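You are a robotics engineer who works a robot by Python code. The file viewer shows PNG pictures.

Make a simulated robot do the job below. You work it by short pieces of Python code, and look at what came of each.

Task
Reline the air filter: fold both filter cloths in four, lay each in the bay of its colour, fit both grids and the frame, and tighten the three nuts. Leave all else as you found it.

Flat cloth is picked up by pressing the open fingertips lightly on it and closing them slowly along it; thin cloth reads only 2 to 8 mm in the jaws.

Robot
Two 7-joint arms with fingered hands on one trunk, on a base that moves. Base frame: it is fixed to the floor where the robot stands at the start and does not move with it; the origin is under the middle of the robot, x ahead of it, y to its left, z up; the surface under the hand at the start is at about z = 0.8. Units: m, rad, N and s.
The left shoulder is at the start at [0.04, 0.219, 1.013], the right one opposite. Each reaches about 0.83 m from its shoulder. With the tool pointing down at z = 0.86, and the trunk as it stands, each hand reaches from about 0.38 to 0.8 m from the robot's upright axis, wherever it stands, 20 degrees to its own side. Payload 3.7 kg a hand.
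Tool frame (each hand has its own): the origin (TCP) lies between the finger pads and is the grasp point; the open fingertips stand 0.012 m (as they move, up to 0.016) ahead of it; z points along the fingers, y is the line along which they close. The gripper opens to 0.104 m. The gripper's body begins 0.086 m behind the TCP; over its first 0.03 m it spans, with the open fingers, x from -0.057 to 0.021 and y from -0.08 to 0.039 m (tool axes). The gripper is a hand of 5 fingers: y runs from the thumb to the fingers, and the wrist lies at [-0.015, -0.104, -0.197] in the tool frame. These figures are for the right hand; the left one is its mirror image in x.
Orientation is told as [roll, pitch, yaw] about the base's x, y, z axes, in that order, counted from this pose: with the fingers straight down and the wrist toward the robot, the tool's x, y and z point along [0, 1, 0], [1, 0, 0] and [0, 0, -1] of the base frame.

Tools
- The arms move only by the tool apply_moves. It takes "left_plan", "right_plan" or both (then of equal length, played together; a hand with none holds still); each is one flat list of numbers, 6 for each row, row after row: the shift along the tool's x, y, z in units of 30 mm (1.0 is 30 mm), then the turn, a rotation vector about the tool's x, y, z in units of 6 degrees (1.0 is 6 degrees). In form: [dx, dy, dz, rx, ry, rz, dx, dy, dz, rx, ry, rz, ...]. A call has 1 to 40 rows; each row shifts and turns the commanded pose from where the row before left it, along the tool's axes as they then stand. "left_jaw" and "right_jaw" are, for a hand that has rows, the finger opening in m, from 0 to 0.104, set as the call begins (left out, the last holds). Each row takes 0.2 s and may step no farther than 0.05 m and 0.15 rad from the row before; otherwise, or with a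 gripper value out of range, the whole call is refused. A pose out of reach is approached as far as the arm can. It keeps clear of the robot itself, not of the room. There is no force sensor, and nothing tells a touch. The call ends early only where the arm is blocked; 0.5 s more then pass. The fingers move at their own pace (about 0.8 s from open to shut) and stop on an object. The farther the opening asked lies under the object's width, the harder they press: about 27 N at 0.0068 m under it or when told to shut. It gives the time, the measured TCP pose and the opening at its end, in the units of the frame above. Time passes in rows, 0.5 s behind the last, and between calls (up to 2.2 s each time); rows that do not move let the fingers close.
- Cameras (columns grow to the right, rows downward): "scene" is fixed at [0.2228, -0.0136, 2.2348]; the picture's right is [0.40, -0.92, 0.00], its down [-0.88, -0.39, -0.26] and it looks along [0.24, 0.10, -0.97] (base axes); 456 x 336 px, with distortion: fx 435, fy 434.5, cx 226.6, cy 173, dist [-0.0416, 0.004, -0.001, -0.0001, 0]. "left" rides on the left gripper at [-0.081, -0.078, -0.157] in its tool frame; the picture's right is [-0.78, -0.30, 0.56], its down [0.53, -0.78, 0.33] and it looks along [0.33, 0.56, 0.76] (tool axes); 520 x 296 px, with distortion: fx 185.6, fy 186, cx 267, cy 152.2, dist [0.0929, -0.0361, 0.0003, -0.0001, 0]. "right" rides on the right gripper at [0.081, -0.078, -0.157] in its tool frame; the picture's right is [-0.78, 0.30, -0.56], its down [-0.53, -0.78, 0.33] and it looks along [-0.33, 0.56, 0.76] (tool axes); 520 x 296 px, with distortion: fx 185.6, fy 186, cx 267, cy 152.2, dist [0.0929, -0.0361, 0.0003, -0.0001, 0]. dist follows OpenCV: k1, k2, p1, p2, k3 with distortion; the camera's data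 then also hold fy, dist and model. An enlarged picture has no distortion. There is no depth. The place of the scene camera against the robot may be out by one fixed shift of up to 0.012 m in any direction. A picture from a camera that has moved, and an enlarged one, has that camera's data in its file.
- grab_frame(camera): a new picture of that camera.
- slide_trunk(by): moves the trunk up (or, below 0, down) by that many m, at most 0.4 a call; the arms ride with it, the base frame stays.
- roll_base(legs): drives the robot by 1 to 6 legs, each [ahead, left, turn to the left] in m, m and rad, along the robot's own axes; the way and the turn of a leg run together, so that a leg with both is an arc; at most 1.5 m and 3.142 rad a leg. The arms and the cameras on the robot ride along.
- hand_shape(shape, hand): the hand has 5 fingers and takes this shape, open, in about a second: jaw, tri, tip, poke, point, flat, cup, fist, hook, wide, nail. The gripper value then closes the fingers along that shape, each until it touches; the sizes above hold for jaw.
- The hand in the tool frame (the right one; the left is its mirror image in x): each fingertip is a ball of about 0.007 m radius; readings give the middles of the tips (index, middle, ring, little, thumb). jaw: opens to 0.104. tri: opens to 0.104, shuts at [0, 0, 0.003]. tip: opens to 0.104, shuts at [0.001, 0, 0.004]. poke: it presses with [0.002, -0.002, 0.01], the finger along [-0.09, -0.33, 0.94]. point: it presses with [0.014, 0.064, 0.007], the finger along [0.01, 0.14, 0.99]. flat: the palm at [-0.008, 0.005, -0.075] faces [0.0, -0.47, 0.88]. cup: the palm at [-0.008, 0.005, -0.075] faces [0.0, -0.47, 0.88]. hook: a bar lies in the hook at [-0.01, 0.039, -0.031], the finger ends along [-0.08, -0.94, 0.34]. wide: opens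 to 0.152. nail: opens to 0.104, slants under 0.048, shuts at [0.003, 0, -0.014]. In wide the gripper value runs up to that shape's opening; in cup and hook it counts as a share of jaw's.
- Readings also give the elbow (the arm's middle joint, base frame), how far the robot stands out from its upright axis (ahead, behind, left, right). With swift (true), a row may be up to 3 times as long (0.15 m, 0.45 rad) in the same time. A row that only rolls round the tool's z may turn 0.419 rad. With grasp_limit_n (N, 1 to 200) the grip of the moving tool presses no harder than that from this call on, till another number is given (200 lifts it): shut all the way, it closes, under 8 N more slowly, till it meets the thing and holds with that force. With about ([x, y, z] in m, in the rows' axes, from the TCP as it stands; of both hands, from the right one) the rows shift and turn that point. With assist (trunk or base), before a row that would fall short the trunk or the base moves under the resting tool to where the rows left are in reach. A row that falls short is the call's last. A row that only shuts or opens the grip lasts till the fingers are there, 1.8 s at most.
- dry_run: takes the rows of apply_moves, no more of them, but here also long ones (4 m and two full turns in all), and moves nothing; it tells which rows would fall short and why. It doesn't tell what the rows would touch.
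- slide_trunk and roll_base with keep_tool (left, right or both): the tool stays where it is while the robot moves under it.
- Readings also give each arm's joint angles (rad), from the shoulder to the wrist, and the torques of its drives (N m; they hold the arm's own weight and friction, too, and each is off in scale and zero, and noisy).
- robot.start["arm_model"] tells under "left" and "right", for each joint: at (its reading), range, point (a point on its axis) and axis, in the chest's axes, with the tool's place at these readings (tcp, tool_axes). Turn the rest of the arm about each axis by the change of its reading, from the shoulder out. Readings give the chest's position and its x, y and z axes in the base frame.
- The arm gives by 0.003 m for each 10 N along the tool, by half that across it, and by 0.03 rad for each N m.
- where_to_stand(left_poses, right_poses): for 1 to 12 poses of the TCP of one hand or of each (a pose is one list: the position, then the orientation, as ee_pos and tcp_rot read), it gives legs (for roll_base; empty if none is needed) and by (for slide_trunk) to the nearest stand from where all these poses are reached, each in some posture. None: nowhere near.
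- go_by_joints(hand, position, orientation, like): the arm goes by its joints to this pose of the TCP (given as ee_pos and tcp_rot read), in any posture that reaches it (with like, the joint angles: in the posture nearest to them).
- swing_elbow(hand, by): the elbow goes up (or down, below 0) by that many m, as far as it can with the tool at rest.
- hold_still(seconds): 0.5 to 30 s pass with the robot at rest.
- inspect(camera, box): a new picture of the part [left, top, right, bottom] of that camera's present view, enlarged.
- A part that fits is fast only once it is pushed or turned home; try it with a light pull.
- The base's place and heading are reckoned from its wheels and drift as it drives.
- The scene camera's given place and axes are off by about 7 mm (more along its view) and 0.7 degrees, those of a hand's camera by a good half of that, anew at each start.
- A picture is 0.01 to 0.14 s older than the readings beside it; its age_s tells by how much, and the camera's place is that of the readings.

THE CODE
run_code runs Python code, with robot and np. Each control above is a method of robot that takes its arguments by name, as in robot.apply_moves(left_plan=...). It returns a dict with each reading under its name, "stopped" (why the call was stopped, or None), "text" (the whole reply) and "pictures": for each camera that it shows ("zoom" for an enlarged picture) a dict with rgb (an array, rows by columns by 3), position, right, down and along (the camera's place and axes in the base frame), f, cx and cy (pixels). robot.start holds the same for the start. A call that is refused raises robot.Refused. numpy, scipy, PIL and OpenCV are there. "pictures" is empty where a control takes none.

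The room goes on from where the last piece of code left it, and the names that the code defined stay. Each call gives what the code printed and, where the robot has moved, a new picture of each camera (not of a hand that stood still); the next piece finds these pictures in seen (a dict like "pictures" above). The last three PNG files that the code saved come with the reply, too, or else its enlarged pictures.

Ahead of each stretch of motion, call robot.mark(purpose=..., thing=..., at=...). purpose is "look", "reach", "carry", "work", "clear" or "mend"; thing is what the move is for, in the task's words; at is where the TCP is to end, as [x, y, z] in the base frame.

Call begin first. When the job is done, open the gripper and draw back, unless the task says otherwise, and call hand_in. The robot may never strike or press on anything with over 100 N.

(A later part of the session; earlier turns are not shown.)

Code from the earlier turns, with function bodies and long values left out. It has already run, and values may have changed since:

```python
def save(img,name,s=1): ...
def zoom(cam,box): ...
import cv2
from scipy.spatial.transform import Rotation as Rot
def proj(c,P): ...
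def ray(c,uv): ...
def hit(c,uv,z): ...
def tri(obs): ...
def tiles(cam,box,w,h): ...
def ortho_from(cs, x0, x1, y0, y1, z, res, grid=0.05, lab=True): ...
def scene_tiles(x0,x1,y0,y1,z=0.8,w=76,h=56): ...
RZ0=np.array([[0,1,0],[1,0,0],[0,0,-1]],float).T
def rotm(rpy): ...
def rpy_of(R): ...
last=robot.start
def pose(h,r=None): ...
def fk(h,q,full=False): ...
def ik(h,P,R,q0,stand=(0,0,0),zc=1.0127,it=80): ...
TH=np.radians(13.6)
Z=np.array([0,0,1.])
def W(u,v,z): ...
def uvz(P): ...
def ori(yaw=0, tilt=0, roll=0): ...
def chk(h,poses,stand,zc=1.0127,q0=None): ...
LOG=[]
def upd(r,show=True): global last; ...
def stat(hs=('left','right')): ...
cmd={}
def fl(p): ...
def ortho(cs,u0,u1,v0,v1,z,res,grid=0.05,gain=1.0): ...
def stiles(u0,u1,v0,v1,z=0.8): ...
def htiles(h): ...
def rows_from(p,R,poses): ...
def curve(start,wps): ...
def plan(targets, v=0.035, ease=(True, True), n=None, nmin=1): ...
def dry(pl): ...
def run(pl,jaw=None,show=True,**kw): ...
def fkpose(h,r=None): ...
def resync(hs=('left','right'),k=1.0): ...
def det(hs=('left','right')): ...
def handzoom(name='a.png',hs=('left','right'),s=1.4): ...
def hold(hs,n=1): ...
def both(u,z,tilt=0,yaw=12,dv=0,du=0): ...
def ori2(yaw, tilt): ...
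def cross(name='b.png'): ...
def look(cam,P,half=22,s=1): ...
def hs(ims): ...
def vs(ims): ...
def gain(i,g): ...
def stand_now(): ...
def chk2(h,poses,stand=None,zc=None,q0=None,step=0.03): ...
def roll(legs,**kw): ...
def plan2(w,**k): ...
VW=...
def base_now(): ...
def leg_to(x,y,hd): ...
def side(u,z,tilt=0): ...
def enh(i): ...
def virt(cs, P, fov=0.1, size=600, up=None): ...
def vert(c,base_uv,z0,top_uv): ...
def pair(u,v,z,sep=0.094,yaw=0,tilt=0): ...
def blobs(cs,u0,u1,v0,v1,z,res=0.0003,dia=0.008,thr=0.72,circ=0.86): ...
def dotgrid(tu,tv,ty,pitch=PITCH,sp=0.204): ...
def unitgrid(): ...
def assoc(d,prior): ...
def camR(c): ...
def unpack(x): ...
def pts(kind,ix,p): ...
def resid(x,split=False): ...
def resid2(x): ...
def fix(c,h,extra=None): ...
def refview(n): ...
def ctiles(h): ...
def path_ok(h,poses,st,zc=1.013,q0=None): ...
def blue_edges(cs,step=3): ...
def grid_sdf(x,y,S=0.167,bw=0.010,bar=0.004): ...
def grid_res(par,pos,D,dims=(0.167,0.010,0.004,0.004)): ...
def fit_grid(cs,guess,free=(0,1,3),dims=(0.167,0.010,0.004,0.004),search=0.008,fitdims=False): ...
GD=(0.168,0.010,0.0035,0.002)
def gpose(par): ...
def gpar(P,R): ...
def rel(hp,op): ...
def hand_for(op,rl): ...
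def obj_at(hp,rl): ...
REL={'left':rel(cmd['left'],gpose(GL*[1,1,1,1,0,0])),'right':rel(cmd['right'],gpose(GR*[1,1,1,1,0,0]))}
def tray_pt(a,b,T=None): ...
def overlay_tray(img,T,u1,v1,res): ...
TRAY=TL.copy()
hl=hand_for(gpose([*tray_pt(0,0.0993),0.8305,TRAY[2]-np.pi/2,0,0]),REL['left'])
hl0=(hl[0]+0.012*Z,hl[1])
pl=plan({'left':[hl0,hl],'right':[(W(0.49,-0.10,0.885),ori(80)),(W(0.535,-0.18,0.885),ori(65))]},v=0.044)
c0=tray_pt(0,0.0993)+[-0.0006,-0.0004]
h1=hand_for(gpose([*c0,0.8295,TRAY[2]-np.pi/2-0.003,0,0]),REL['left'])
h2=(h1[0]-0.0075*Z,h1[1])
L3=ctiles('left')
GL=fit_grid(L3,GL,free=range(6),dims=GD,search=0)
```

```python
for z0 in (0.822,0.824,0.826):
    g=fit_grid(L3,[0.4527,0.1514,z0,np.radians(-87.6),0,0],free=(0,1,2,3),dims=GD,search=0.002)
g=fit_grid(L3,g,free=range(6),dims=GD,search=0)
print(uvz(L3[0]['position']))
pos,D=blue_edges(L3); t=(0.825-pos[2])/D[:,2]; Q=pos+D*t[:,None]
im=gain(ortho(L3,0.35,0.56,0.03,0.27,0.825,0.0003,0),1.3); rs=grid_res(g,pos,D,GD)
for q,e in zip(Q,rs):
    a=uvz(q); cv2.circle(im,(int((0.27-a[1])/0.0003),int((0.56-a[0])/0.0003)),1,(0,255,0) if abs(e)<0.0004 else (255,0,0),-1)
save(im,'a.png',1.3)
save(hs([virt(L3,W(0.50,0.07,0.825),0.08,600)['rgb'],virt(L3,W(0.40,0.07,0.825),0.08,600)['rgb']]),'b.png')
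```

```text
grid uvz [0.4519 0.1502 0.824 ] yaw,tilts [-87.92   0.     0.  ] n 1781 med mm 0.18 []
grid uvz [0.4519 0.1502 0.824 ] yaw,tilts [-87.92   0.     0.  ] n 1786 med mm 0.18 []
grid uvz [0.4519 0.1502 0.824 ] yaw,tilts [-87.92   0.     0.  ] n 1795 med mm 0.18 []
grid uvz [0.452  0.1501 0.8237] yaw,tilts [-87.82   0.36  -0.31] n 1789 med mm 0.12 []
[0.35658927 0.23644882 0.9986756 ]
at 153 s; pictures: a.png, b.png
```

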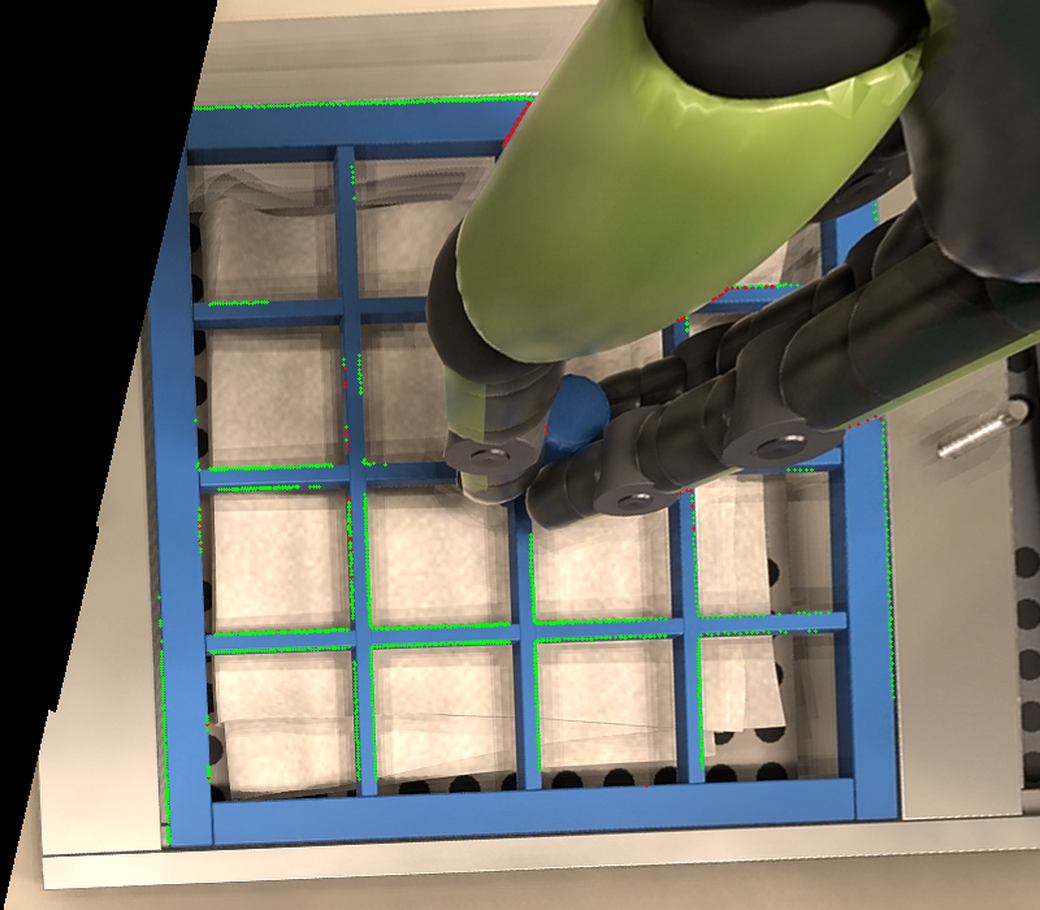

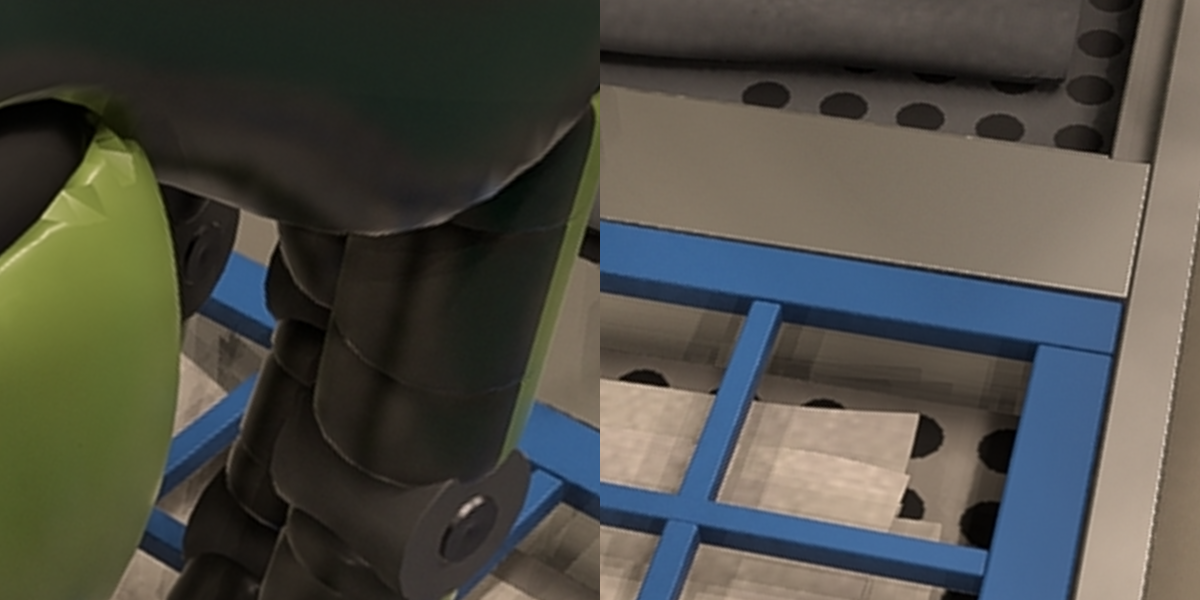

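```python
robot.mark(purpose='clear',thing='left grid',at=fl(W(0.56,0.25,0.92)))
r=run({'left':[(h2[0]-0.0005*Z,h2[1])]},show=False)
r=run(hold(['left'],1),jaw={'left':0.035},grasp_limit_n=200,show=False)
gR=W(0.661,-0.358,0.862)
robot.mark(purpose='mend',thing='right grid',at=fl(gR))
pl=plan({'left':[(h2[0]+0.04*Z,h2[1]),(W(0.56,0.25,0.92),ori(-45))],'right':[(W(0.565,-0.225,0.885),ori(56)),(gR,ori(27))]},v=0.044); print(len(pl['left']))
r=run(pl,jaw={'right':0.04})
R3=ctiles('right'); L3=ctiles('left')
GR=fit_grid(R3,[0.663,-0.359,0.802,np.radians(27.6),0,0],dims=GD,search=0.008)
GL=fit_grid(L3,[0.4527,0.1514,0.822,np.radians(2.3),0,0],dims=GD,search=0.002); GL=fit_grid(L3,GL,free=range(6),dims=GD,search=0)
save(hs([gain(ortho(L3,0.35,0.56,0.03,0.27,0.825,0.0004,0),1.3),ortho(R3,0.55,0.78,-0.48,-0.24,0.804,0.0004,0.02)]),'a.png')
```

```text
10
t 157.4 base [0.0886, 0.1011, 0.25] chest [0.0885, 0.1002, 1.0127]
  left uvz [0.5594 0.2506 0.9178] w 0.0358  err(uvz mm) [-0.6  0.6 -2.2] rot [-0.2 -0.1 -0.2]
  right uvz [ 0.6626 -0.357   0.8624] w 0.038  err(uvz mm) [1.6 1.  0.4] rot [0.2 0.1 0. ]
grid uvz [ 0.6666 -0.3633  0.802 ] yaw,tilts [27.43  0.    0.  ] n 2558 med mm 0.13 []
grid uvz [0.4526 0.1519 0.822 ] yaw,tilts [2.27 0.   0.  ] n 2662 med mm 0.33 []
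grid uvz [0.4525 0.1527 0.8243] yaw,tilts [ 2.26  0.32 -0.15] n 2661 med mm 0.12 []
at 157 s; pictures: scene, right, left, a.png
```

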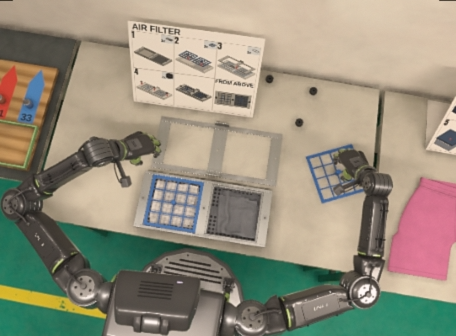

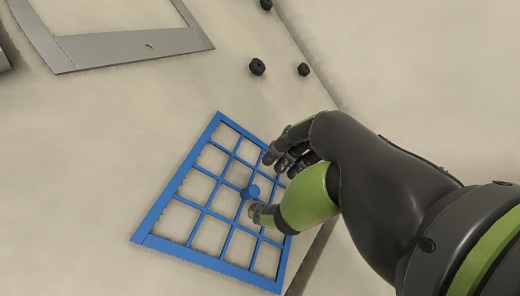

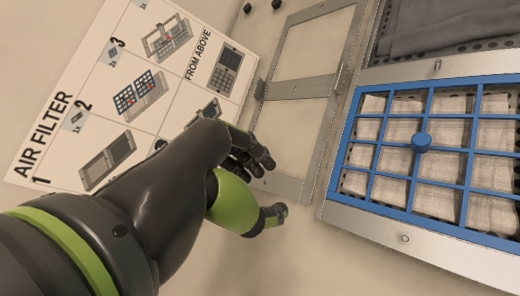

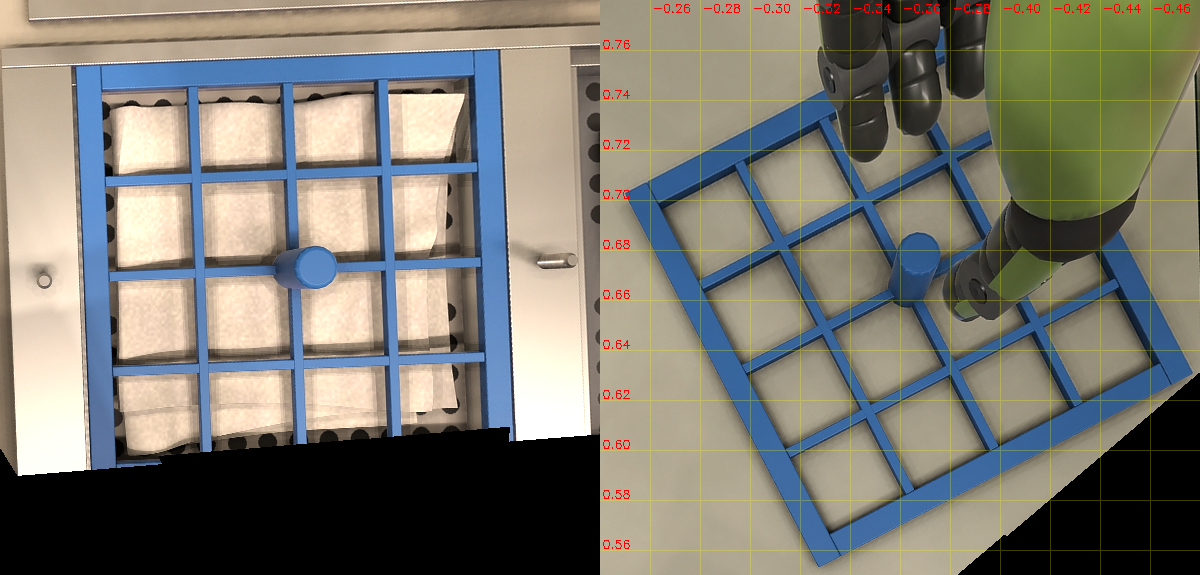

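```python
resync(['right'],k=0.6)
Rg=ori(27); gR=W(0.6664,-0.3631,0.8205)+Rg@np.array([0.0008,0,0])
robot.mark(purpose='mend',thing='right grid',at=fl(gR))
r=run(plan({'right':[(gR+0.02*Z,Rg),(gR,Rg)]},v=0.018))
r=run(hold(['right'],2),jaw={'right':0.010},grasp_limit_n=200); det(['right'])
R3=ctiles('right')
GR=fit_grid(R3,GR,dims=GD,search=0.002); GR=fit_grid(R3,GR,free=range(6),dims=GD,search=0)
print(rel(pose('right'),gpose(GR))[0])
save(gain(zoom('right',[225,150,325,220])['rgb'],1.5),'a.png',2)
```

```text
t 158.5 base [0.0886, 0.1011, 0.25] chest [0.0885, 0.1, 1.0127]
  left uvz [0.5589 0.2504 0.9186] w 0.0358  err(uvz mm) [-1.1  0.4 -1.4] rot [-0.2 -0.1  0.3]
  right uvz [ 0.6666 -0.3621  0.8196] w 0.038  err(uvz mm) [ 0.6  0.3 -0.9] rot [-0.3  0.1 -0.1]
t 160.0 base [0.0886, 0.1011, 0.25] chest [0.0884, 0.1002, 1.0127]
  left uvz [0.559  0.2506 0.9185] w 0.0358  err(uvz mm) [-1.   0.6 -1.5] rot [-0.2 -0.1  0.3]
  right uvz [ 0.6665 -0.3617  0.82  ] w 0.0113  err(uvz mm) [ 0.5  0.7 -0.5] rot [-0.2 -0.  -0.1]
right fk [ 0.6651 -0.362   0.8214] tq [12.7, 3.25, 6.38, 1.44, 0.17, 0.39, 0.07] tips [[0.0058, 0.0137, 0.0038], [-0.0108, 0.0125, 0.0026], [-0.0283, 0.0073, 0.0005], [-0.0422, 0.0097, -0.0126], [-0.0003, -0.0098, 0.0021]]
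grid uvz [ 0.6686 -0.362   0.802 ] yaw,tilts [28.63  0.    0.  ] n 2675 med mm 0.11 []
grid uvz [ 0.6685 -0.362   0.8021] yaw,tilts [28.6  -0.05  0.16] n 2678 med mm 0.1 []
[-0.00108438  0.00165682  0.01788347]
at 160 s; pictures: scene, right, a.png
```

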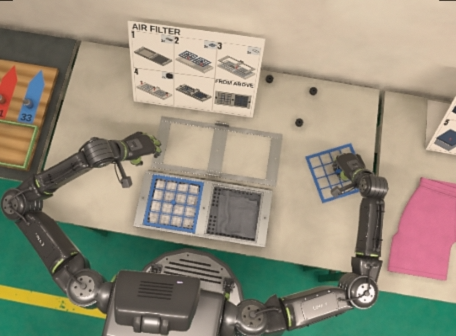

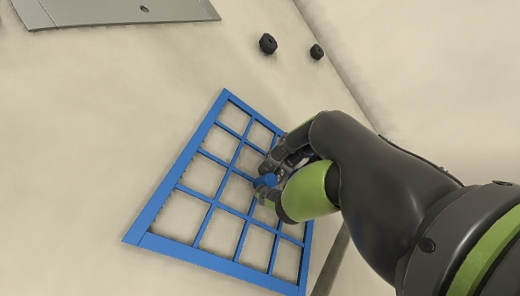

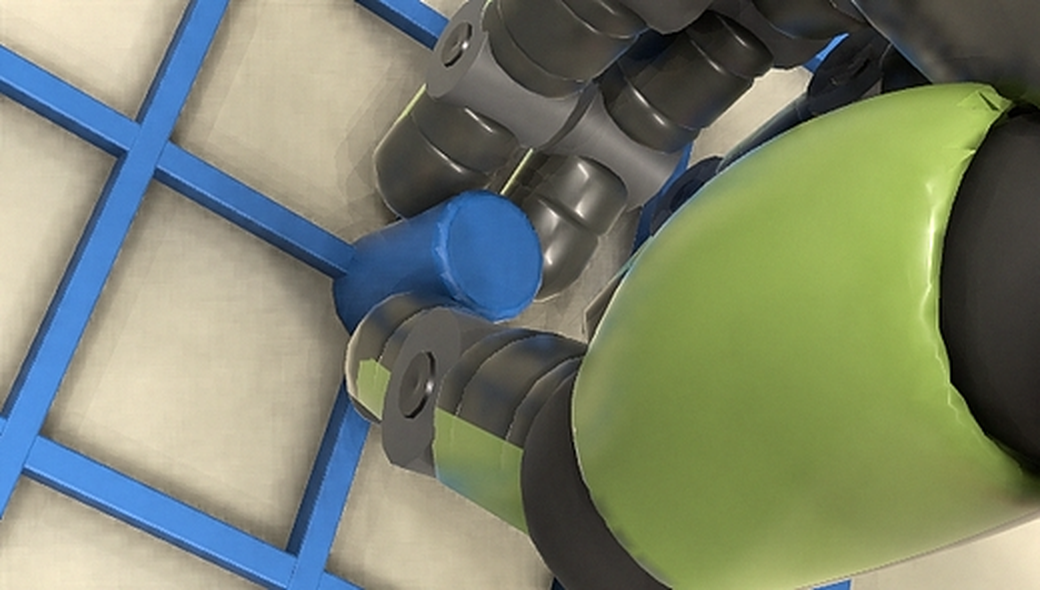

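```python
REL['right']=rel(cmd['right'],gpose(GR*[1,1,1,1,0,0]))
hr=hand_for(gpose([*tray_pt(0,-0.0993),0.8465,TRAY[2]+np.pi/2,0,0]),REL['right'])
hr2=(hr[0]-0.0155*Z,hr[1])
pl=plan({'right':[(gR+0.035*Z,Rg),(W(0.58,-0.27,0.878),ori(58)),(W(0.485,-0.12,0.874),ori(88)),hr]},v=0.04); print(len(pl['right']))
robot.mark(purpose='carry',thing='right grid',at=fl(hr[0]))
r=run(pl); det(['right'])
R3=ctiles('right')
GR=fit_grid(R3,gpar(*obj_at(cmd['right'],REL['right'])),free=(0,1,2,3),dims=GD,search=0.004); GR=fit_grid(R3,GR,free=range(6),dims=GD,search=0); print(tray_pt(0,-0.0993))
save(overlay_tray(gain(ortho(R3,0.35,0.56,-0.17,0.08,0.825,0.0002,0),1.3),TRAY,0.56,0.08,0.0002),'b.png')
```

```text
16
t 164.5 base [0.0886, 0.1011, 0.25] chest [0.0887, 0.1008, 1.0105]
  left uvz [0.5592 0.2504 0.9177] w 0.0358  err(uvz mm) [-0.8  0.4 -2.3] rot [-0.3 -0.   0.3]
  right uvz [ 0.462  -0.0488  0.8619] w 0.0097  err(uvz mm) [ 1.5  0.4 -3. ] rot [-0.3 -0.1 -0.1]
right fk [ 0.4597 -0.0502  0.8644] tq [11.0, 0.1, 6.28, -0.15, 0.28, 0.68, 0.03] tips [[0.0065, 0.0121, 0.0044], [-0.0113, 0.0118, 0.0042], [-0.0281, 0.0073, 0.0002], [-0.0421, 0.0074, -0.0121], [0.0001, -0.0125, 0.003]]
grid uvz [ 0.4621 -0.0488  0.8446] yaw,tilts [92.03  0.    0.  ] n 2805 med mm 0.39 []
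grid uvz [ 0.4622 -0.0486  0.8436] yaw,tilts [92.24  1.25  1.51] n 2752 med mm 0.23 []
[ 0.46115045 -0.04682139]
at 164 s; pictures: scene, right, b.png
```

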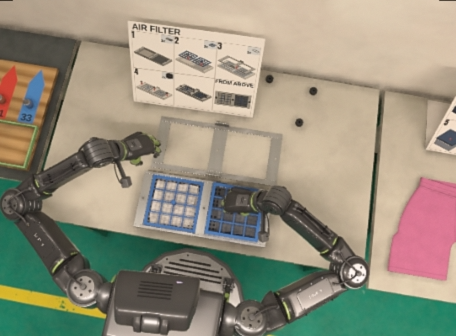

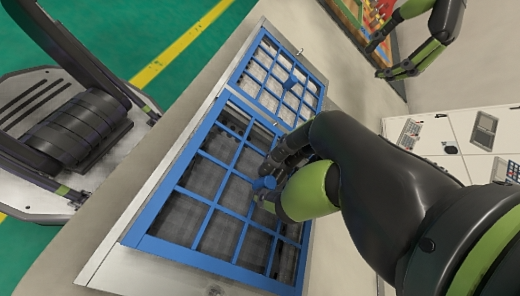

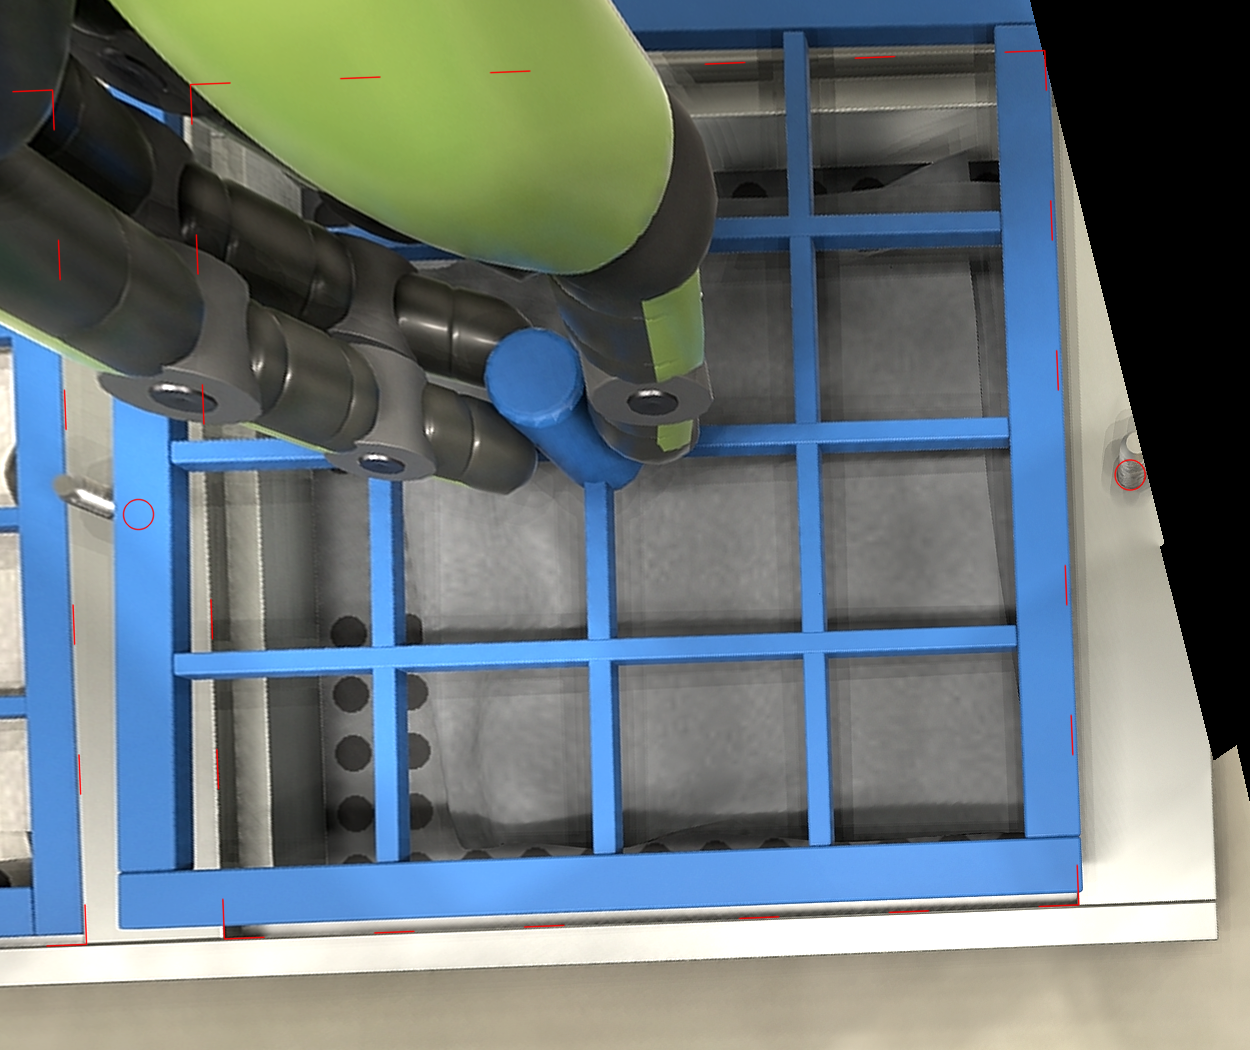

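```python
GD2=(0.168,0.010,0.0038,0.004)
g=fit_grid(R3,GR-[0,0,0.002,0,0,0],free=range(6),dims=GD2,search=0); g[2]+=0.002
GR=g
REL['right']=rel(cmd['right'],gpose(GR))
c0=tray_pt(0,-0.0993)+[0.0003,0.0002]
h1=hand_for(gpose([*c0,0.830,TRAY[2]+np.pi/2,0,0]),REL['right'])
robot.mark(purpose='carry',thing='right grid',at=fl(h1[0]))
r=run(plan({'right':[h1]},n=3)); det(['right'])
R3=ctiles('right')
g=gpar(*obj_at(cmd['right'],REL['right'])); g[2]-=0.002
g=fit_grid(R3,g,free=(0,1,2,3),dims=GD2,search=0.002); g=fit_grid(R3,g,free=range(6),dims=GD2,search=0); g[2]+=0.002; GR=g; print(tray_pt(0,-0.0993))
save(overlay_tray(gain(ortho(R3,0.35,0.56,-0.17,0.08,0.825,0.0002,0),1.3),TRAY,0.56,0.08,0.0002),'b.png')
```

```text
grid uvz [ 0.4623 -0.0486  0.8421] yaw,tilts [92.26  0.96  2.08] n 2704 med mm 0.14 []
t 165.4 base [0.0886, 0.1011, 0.25] chest [0.0888, 0.1009, 1.0105]
  left uvz [0.5594 0.2507 0.9176] w 0.0358  err(uvz mm) [-0.6  0.7 -2.4] rot [-0.3 -0.   0.3]
  right uvz [ 0.4598 -0.0472  0.8484] w 0.0097  err(uvz mm) [ 1.  -0.3 -2.3] rot [-0.3 -0.1 -0.1]
right fk [ 0.4591 -0.0466  0.8507] tq [10.76, 1.4, 6.28, -0.08, 0.27, 0.71, 0.0] tips [[0.0065, 0.0121, 0.0044], [-0.0113, 0.0118, 0.0042], [-0.0281, 0.0073, 0.0002], [-0.0421, 0.0074, -0.0121], [-0.0009, -0.0136, 0.0022]]
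grid uvz [ 0.4622 -0.0461  0.8271] yaw,tilts [93.33  0.    0.  ] n 2024 med mm 0.32 []
grid uvz [ 0.4623 -0.046   0.8276] yaw,tilts [93.27 -0.38 -1.91] n 2014 med mm 0.14 []
[ 0.46115045 -0.04682139]
at 165 s; pictures: scene, right, b.png
```

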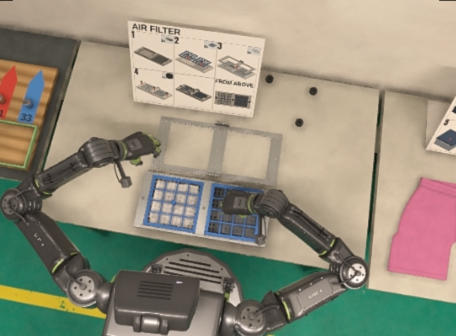

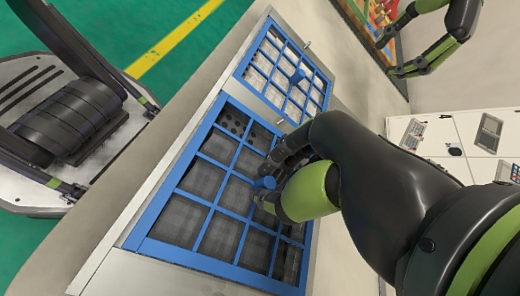

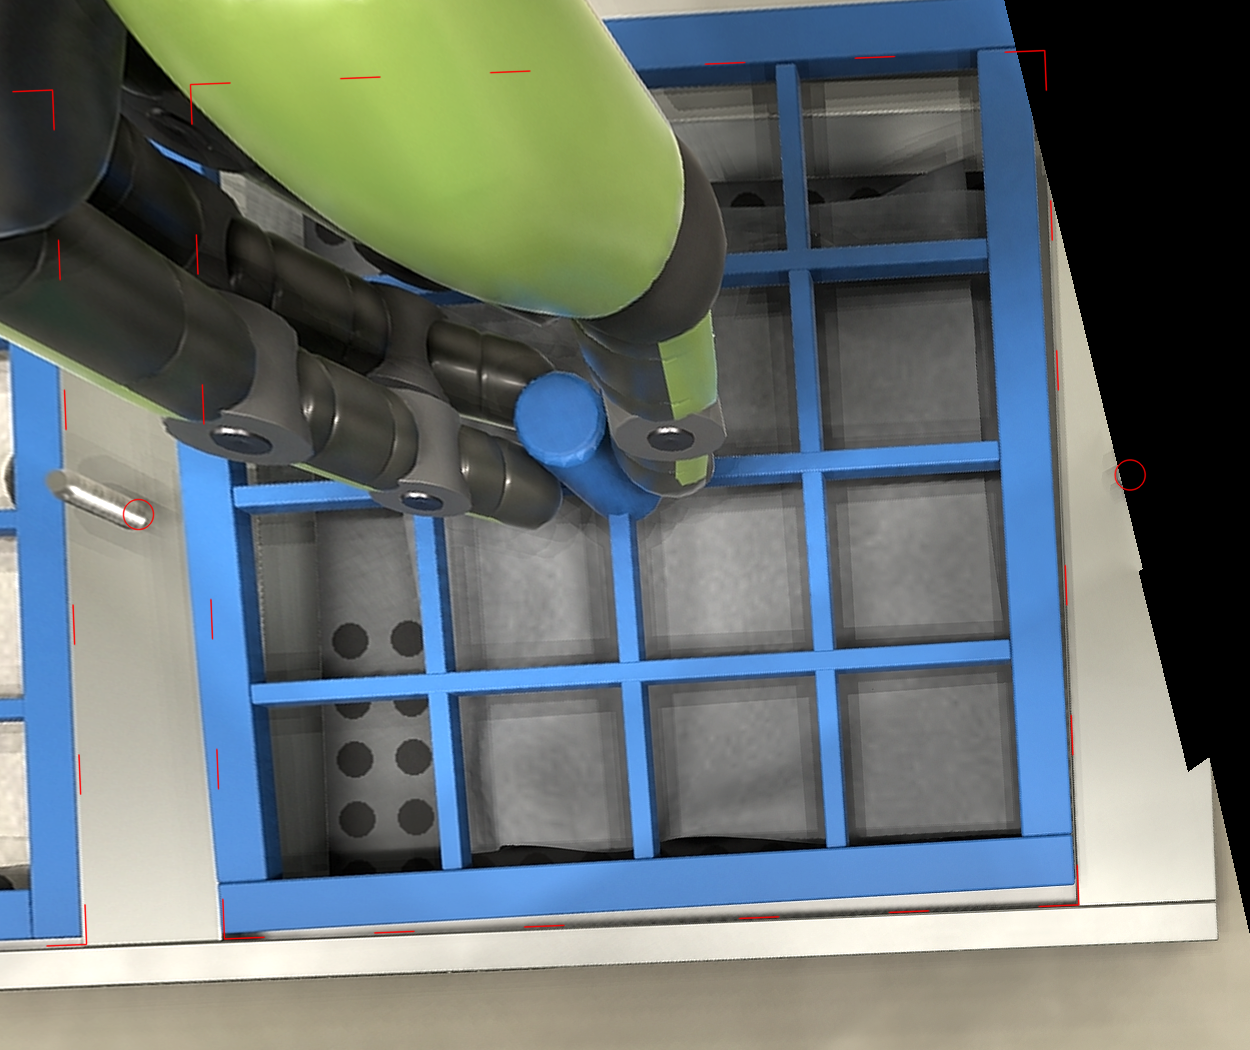

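```python
REL['right']=rel(cmd['right'],gpose(GR*[1,1,1,1,0.6,0.6]))
c0=tray_pt(0,-0.0993)+[0.0,0.0004]
h1=hand_for(gpose([*c0,0.829,TRAY[2]+np.pi/2,0,0]),REL['right']); h2=(h1[0]-0.0075*Z,h1[1])
robot.mark(purpose='carry',thing='right grid',at=fl(h2[0]))
r=run({'right':[h1,h1,(h1[0]-0.003*Z,h1[1]),(h1[0]-0.006*Z,h1[1]),h2]}); det(['right'])
R3=ctiles('right')
g=[*c0,0.820,TRAY[2]+np.pi/2,0,0]
g=fit_grid(R3,g,free=(0,1,2,3),dims=GD2,search=0.002); g=fit_grid(R3,g,free=range(6),dims=GD2,search=0); print(tray_pt(0,-0.0993))
g2=fit_grid(R3,[*tray_pt(0,0.0993),0.820,TRAY[2],0,0],free=(0,1,2,3),dims=GD2,search=0.002)
save(overlay_tray(gain(ortho(R3,0.35,0.56,-0.17,0.08,0.825,0.0002,0),1.3),TRAY,0.56,0.08,0.0002),'b.png')
save(virt(R3,W(0.42,0.1,0.825),0.16,800)['rgb'],'a.png')
```

```text
t 166.8 base [0.0886, 0.1011, 0.25] chest [0.0887, 0.1009, 1.0105]
  left uvz [0.5593 0.2506 0.9177] w 0.0358  err(uvz mm) [-0.7  0.6 -2.3] rot [-0.3 -0.   0.3]
  right uvz [ 0.4586 -0.0473  0.8413] w 0.0097  err(uvz mm) [ 0.5  0.1 -1.4] rot [-0.1  0.  -0.1]
right fk [ 0.4579 -0.0471  0.8436] tq [10.28, 0.56, 5.65, 0.07, 0.19, 0.42, -0.01] tips [[0.0057, 0.0116, 0.0039], [-0.0113, 0.0111, 0.0035], [-0.0281, 0.0073, 0.0002], [-0.0421, 0.0074, -0.0121], [-0.0009, -0.0136, 0.0022]]
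grid uvz [ 0.4611 -0.0468  0.8206] yaw,tilts [92.07  0.    0.  ] n 1414 med mm 0.18 []
grid uvz [ 0.4611 -0.0467  0.8205] yaw,tilts [92.09  0.12  0.09] n 1419 med mm 0.18 []
[ 0.46115045 -0.04682139]
grid uvz [0.4542 0.1491 0.821 ] yaw,tilts [2.18 0.   0.  ] n 1867 med mm 0.69 []
at 167 s; pictures: scene, right, b.png, a.png
```

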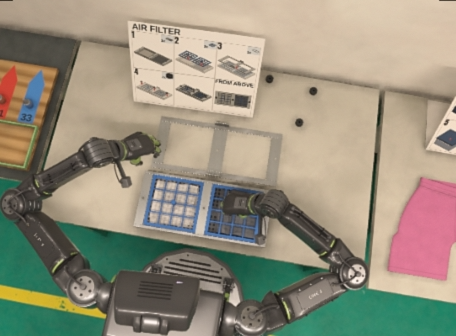

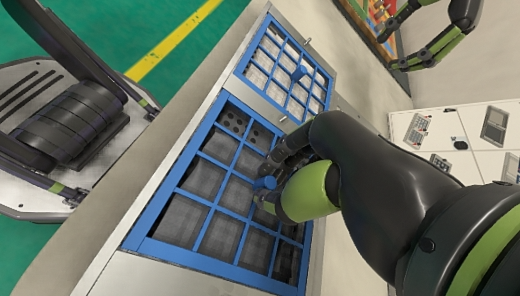

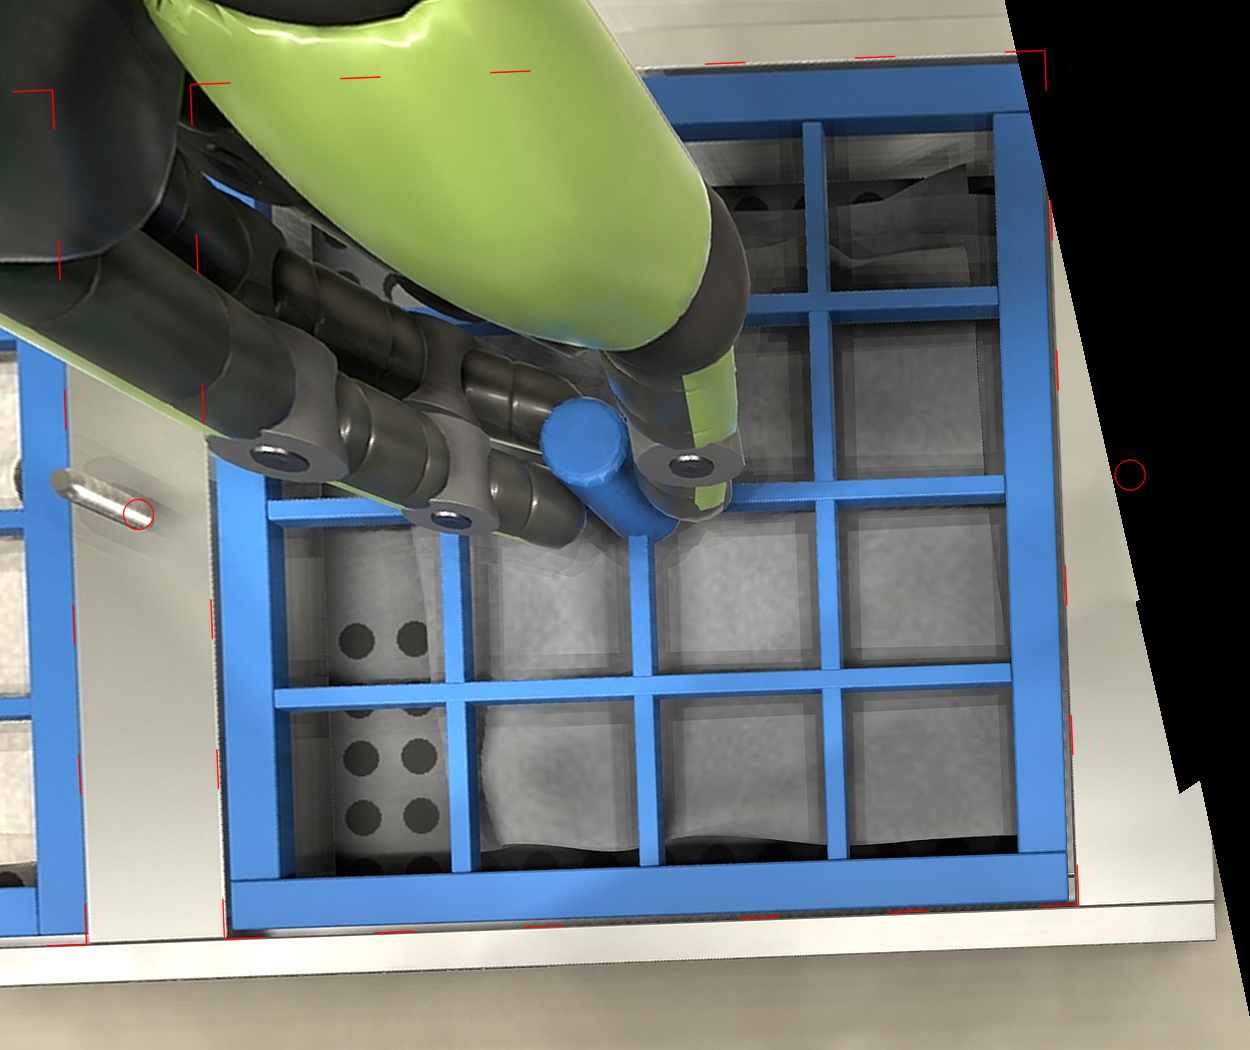

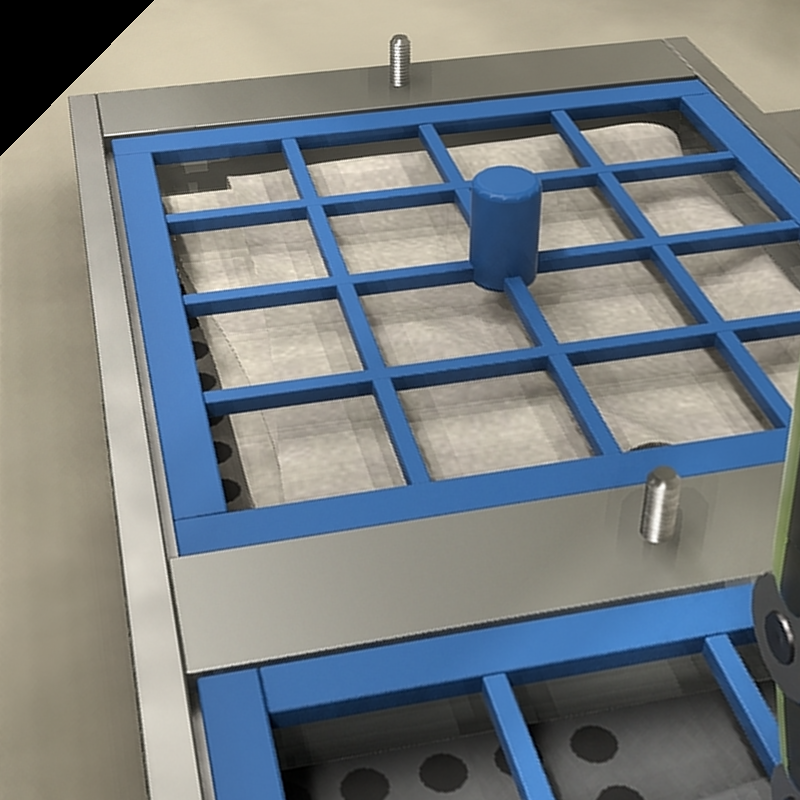

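```python
robot.mark(purpose='work',thing='right grid',at=fl(h2[0]-0.003*Z))
r=run({'right':[(h2[0]-0.003*Z,h2[1])]}); det(['right'])
robot.mark(purpose='clear',thing='right grid',at=fl(h2[0]+0.05*Z))
r=run({'right':[h2]},jaw={'right':0.03},show=False)
Lc=VW['L16'][0]; Rc_=VW['R16'][0]
v1=virt(Lc,W(0.755,0.053,0.812),0.08,600); v2=virt(Rc_,W(0.755,0.053,0.812),0.08,600); v3=virt(Lc,W(0.573,0.046,0.812),0.08,600); v4=virt(Rc_,W(0.573,0.046,0.812),0.08,600)
save(gain(vs([hs([v1['rgb'],v2['rgb']]),hs([v3['rgb'],v4['rgb']])]),1.2),'a.png')
```

```text
t 167.3 base [0.0886, 0.1011, 0.25] chest [0.0886, 0.1009, 1.0105]
  left uvz [0.5593 0.2506 0.9177] w 0.0358  err(uvz mm) [-0.7  0.6 -2.3] rot [-0.3 -0.   0.3]
  right uvz [ 0.4592 -0.0469  0.839 ] w 0.0097  err(uvz mm) [ 1.1  0.5 -0.7] rot [-0.1 -0.1 -0.1]
right fk [ 0.458  -0.0471  0.8411] tq [10.35, 1.77, 5.49, 0.86, 0.19, 0.46, 0.01] tips [[0.0057, 0.0116, 0.0039], [-0.0113, 0.0111, 0.0035], [-0.0281, 0.0073, 0.0002], [-0.0421, 0.0074, -0.0121], [-0.0009, -0.0136, 0.0022]]
at 168 s; pictures: scene, right, a.png
```

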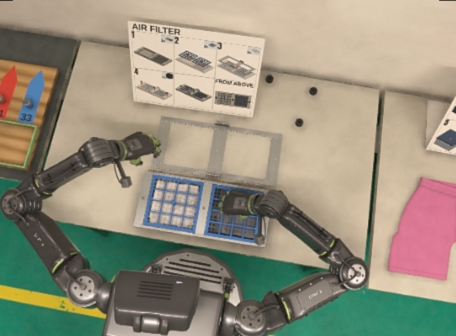

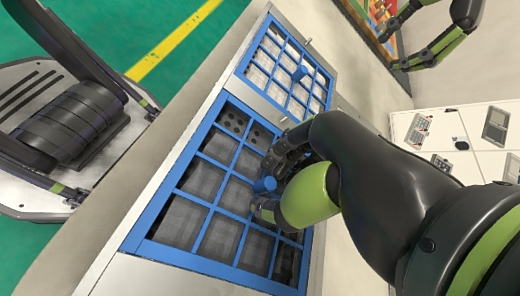

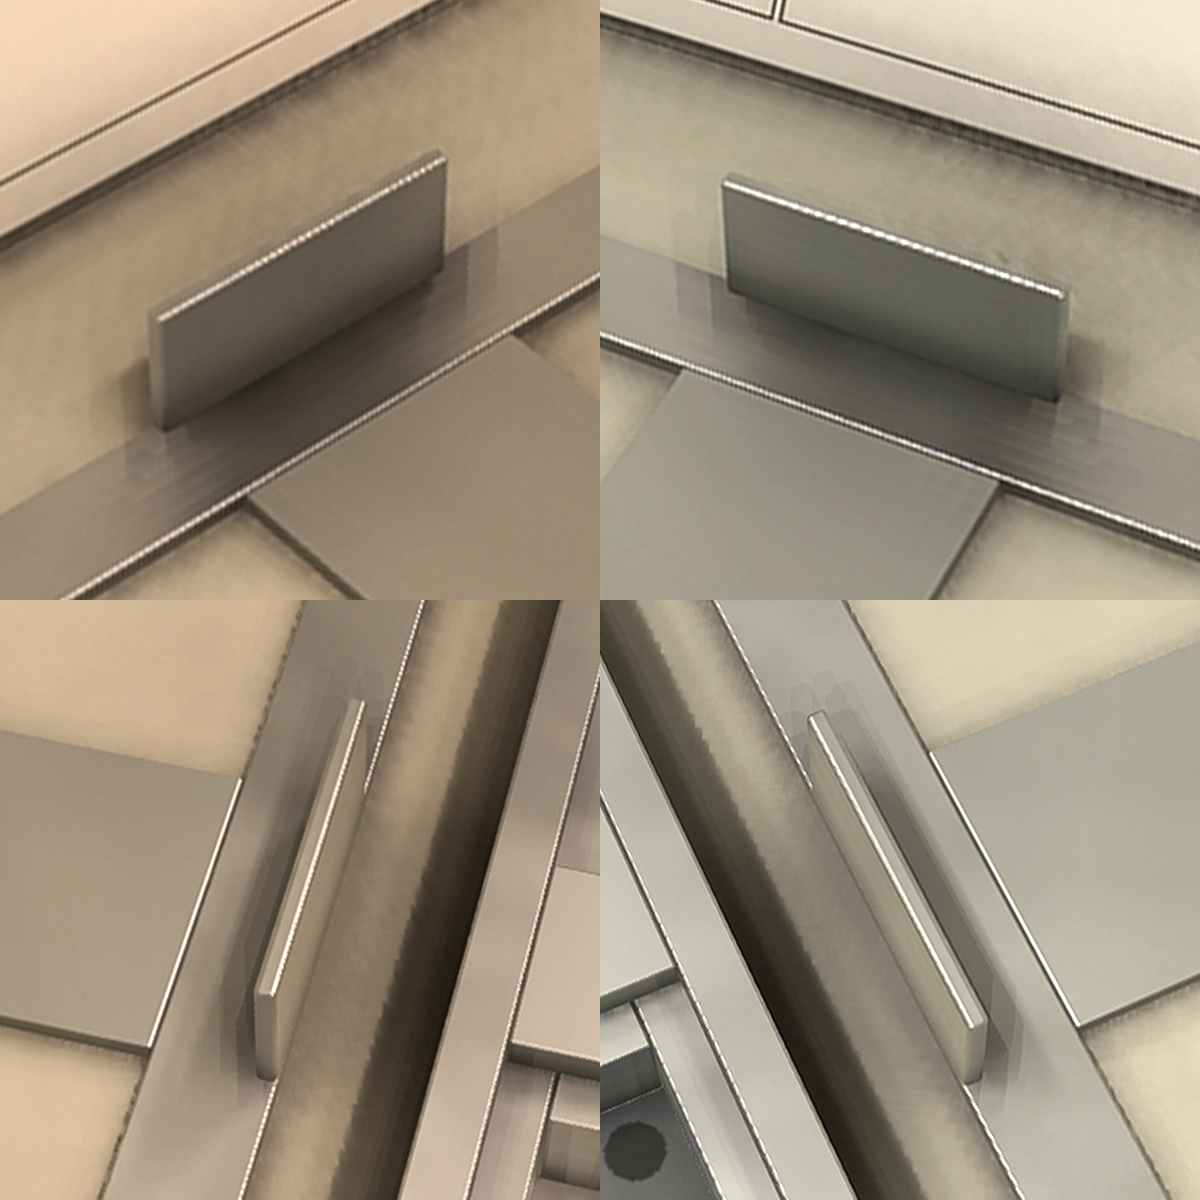

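```python
for nm,o in (('far left',[(v1,(156,313)),(v2,(127,179))]),('far right',[(v1,(440,155)),(v2,(464,288))]),('near left',[(v3,(266,392)),(v4,(216,114))]),('near right',[(v3,(356,100)),(v4,(376,422))])):
    P,e=tri(o); print(nm,uvz(P).round(4),np.round(e,4))
print(vert(v1,(164,430),0.803,(161,320)),vert(v4,(368,482),0.803,(371,428)))
print('tray far edge',tray_pt(0.0935,0))
# thumb outline in the tool frame, from the left camera's view of the right hand
L3=ctiles('left'); p_,R_=pose('right')
save(virt(L3,p_+0.03*Z,0.16,700)['rgb'],'a.png')
```

```text
far left [0.7527 0.0777 0.8252] [0.0001 0.0001]
far right [0.755  0.0294 0.8252] [0.0001 0.0001]
near left [0.5705 0.0696 0.8251] [0.0003 0.0003]
near right [0.5728 0.0212 0.8252] [0.0001 0.0001]
(array([0.7537, 0.0766, 0.803 ]), np.float64(0.8228), np.float64(1.6)) (array([0.5727, 0.0218, 0.803 ]), np.float64(0.8219), np.float64(1.3))
tray far edge [0.55062598 0.05611971]
at 168 s; pictures: a.png
```

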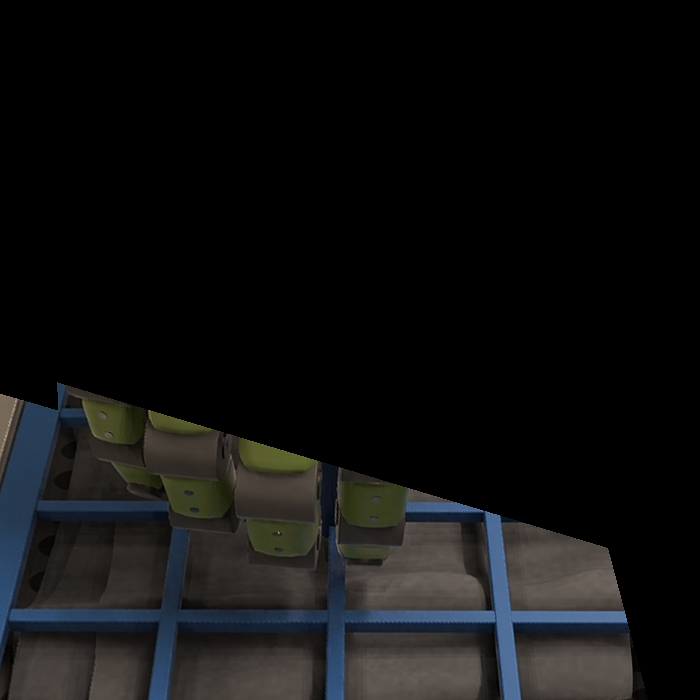

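```python
def tool_view(cs,hp,x,y0=-0.06,y1=0.06,z0=-0.08,z1=0.02,res=0.0002):
    ys=np.arange(y0,y1,res); zs=np.arange(z0,z1,res); Y,ZZ=np.meshgrid(ys,zs)
    P=hp[0]+np.stack([np.full_like(Y,x),Y,ZZ],-1)@hp[1].T
    acc=np.zeros(Y.shape+(3,),np.float32); ws=np.zeros(Y.shape,np.float32)
    for c in cs:
        uv=proj(c,P).astype(np.float32); h,w=c['rgb'].shape[:2]
        m=np.clip(np.minimum(np.minimum(uv[...,0],w-1-uv[...,0]),np.minimum(uv[...,1],h-1-uv[...,1])),0,30)**2
        if m.max()<=0: continue
        acc+=cv2.remap(np.ascontiguousarray(c['rgb']),uv[...,0],uv[...,1],cv2.INTER_CUBIC)*m[...,None]; ws+=m
    im=np.ascontiguousarray(np.clip(1.5*acc/np.maximum(ws,1e-6)[...,None],0,255).astype(np.uint8))
    for y in np.arange(y0,y1,0.01): cv2.line(im,(int((y-y0)/res),0),(int((y-y0)/res),im.shape[0]),(255,255,0),1); cv2.putText(im,'%d'%round(y*1000),(int((y-y0)/res)+2,12),0,0.4,(255,0,0),1)
    for z in np.arange(z0,z1,0.01): cv2.line(im,(0,int((z-z0)/res)),(im.shape[1],int((z-z0)/res)),(255,255,0),1); cv2.putText(im,'%d'%round(z*1000),(2,int((z-z0)/res)-2),0,0.4,(255,0,0),1)
    return im
lg=[l for l in LOG if abs(l['t']-65.1)<0.05][0]
R3=ctiles('right')
save(hs([tool_view(R3,pose('right'),0.008),tool_view([fix(c,'left') for c in VW['L8'][0]],pose('right',lg),0.006)]),'a.png',1.3)
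print(last['right_fingertips'],last['right_gripper_width'])
```

```text
[[0.005, 0.0165, 0.0043], [-0.0114, 0.0147, 0.0041], [-0.0286, 0.0101, -0.0001], [-0.0426, 0.0125, -0.0114], [-0.001, -0.0169, 0.0032]] 0.0154
at 168 s; pictures: a.png
```

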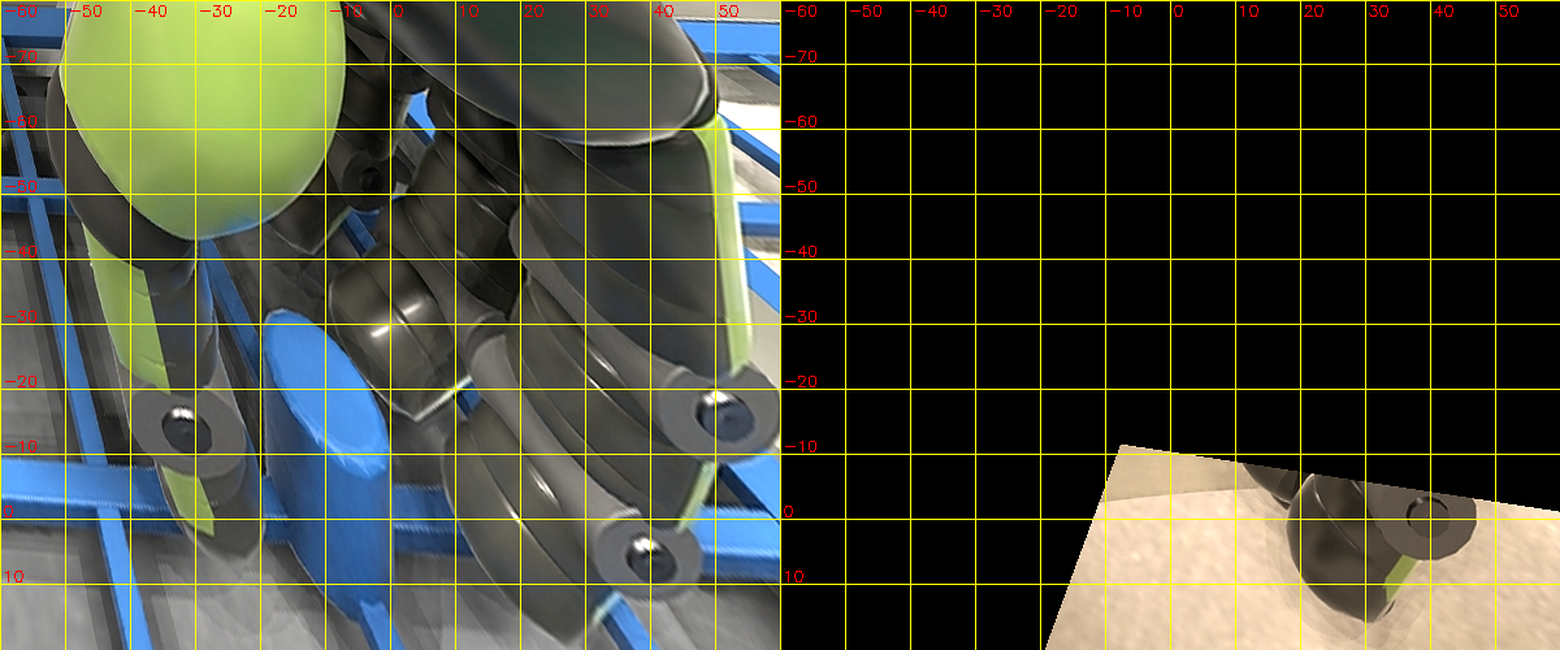

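```python
FR=np.array([0.6627,0.0495,np.radians(2.65)])
def ori3(yaw,tilt,roll_):
    return Rot.from_euler('z',TH+np.radians(yaw)).as_matrix()@Rot.from_euler('x',np.radians(roll_)).as_matrix()@Rot.from_euler('y',np.radians(tilt)).as_matrix()@RZ0
def frame_hands(F,dz=0.0,ztip=0.817):
    out={}
    for h,a,b,t,ro in (('left',0.0912+0.0030,-0.003,-8,-9),('right',-0.0912+0.0035,0.003,10,9)):
        R=ori3(np.degrees(F[2]),t,ro); c=W(*tray_pt(a,b,F),ztip+dz); out[h]=(c-R@np.array([0,0,0.0035]),R)
    return out
g0=frame_hands(FR); gh=frame_hands(FR,0.03); pl_=frame_hands(TRAY,0.05); pd=frame_hands(TRAY,0.025)
print(uvz(g0['left'][0]+g0['left'][1]@[0.015,-0.104,-0.197]),uvz(g0['right'][0]+g0['right'][1]@[-0.015,-0.104,-0.197]))
cur=dict(cmd)
p1=plan({'left':[(W(0.61,0.21,0.91),ori(-30)),(W(0.72,0.10,0.885),ori3(-5,-6,-7)),gh['left']],'right':[(cmd['right'][0]+0.045*Z,cmd['right'][1]),(W(0.53,0.0,0.885),ori3(30,6,6)),gh['right']]},v=0.046)
print(len(p1['left']))
full={h:p1[h]+[g0[h],gh[h],pl_[h],pd[h]] for h in p1}
dry(full)
st,zc=stand_now()
for h in full: print(h,path_ok(h,[cmd[h],gh[h],g0[h],pl_[h],pd[h]],st))
```

```text
[0.62416952 0.08837108 0.99646196] [ 0.50966756 -0.00316077  1.02751352]
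15
right hand would fall short: row 18, 19 (row 18: joint 4 at its end (1 is at the shoulder); short by 0.012 m and 0.0 rad; the last pose is in reach with the trunk moved by -0.05 m; with assist the robot looks for a place from which the rows are in reach)
left fingertips at the last pose, as now bent (base frame): [[0.548, 0.183, 0.846], [0.544, 0.199, 0.843], [0.538, 0.216, 0.844], [0.534, 0.232, 0.854], [0.498, 0.174, 0.839]]
right fingertips at the last pose, as now bent (base frame): [[0.367, 0.151, 0.836], [0.371, 0.134, 0.834], [0.372, 0.116, 0.836], [0.381, 0.103, 0.845], [0.326, 0.132, 0.844]]
left 0/0.53 0/0.55 0/0.56 0/0.43 0/0.42
right 0/0.34 0/0.58 0/0.60 17/0.02 24/0.02
at 168 s; pictures: scene
```

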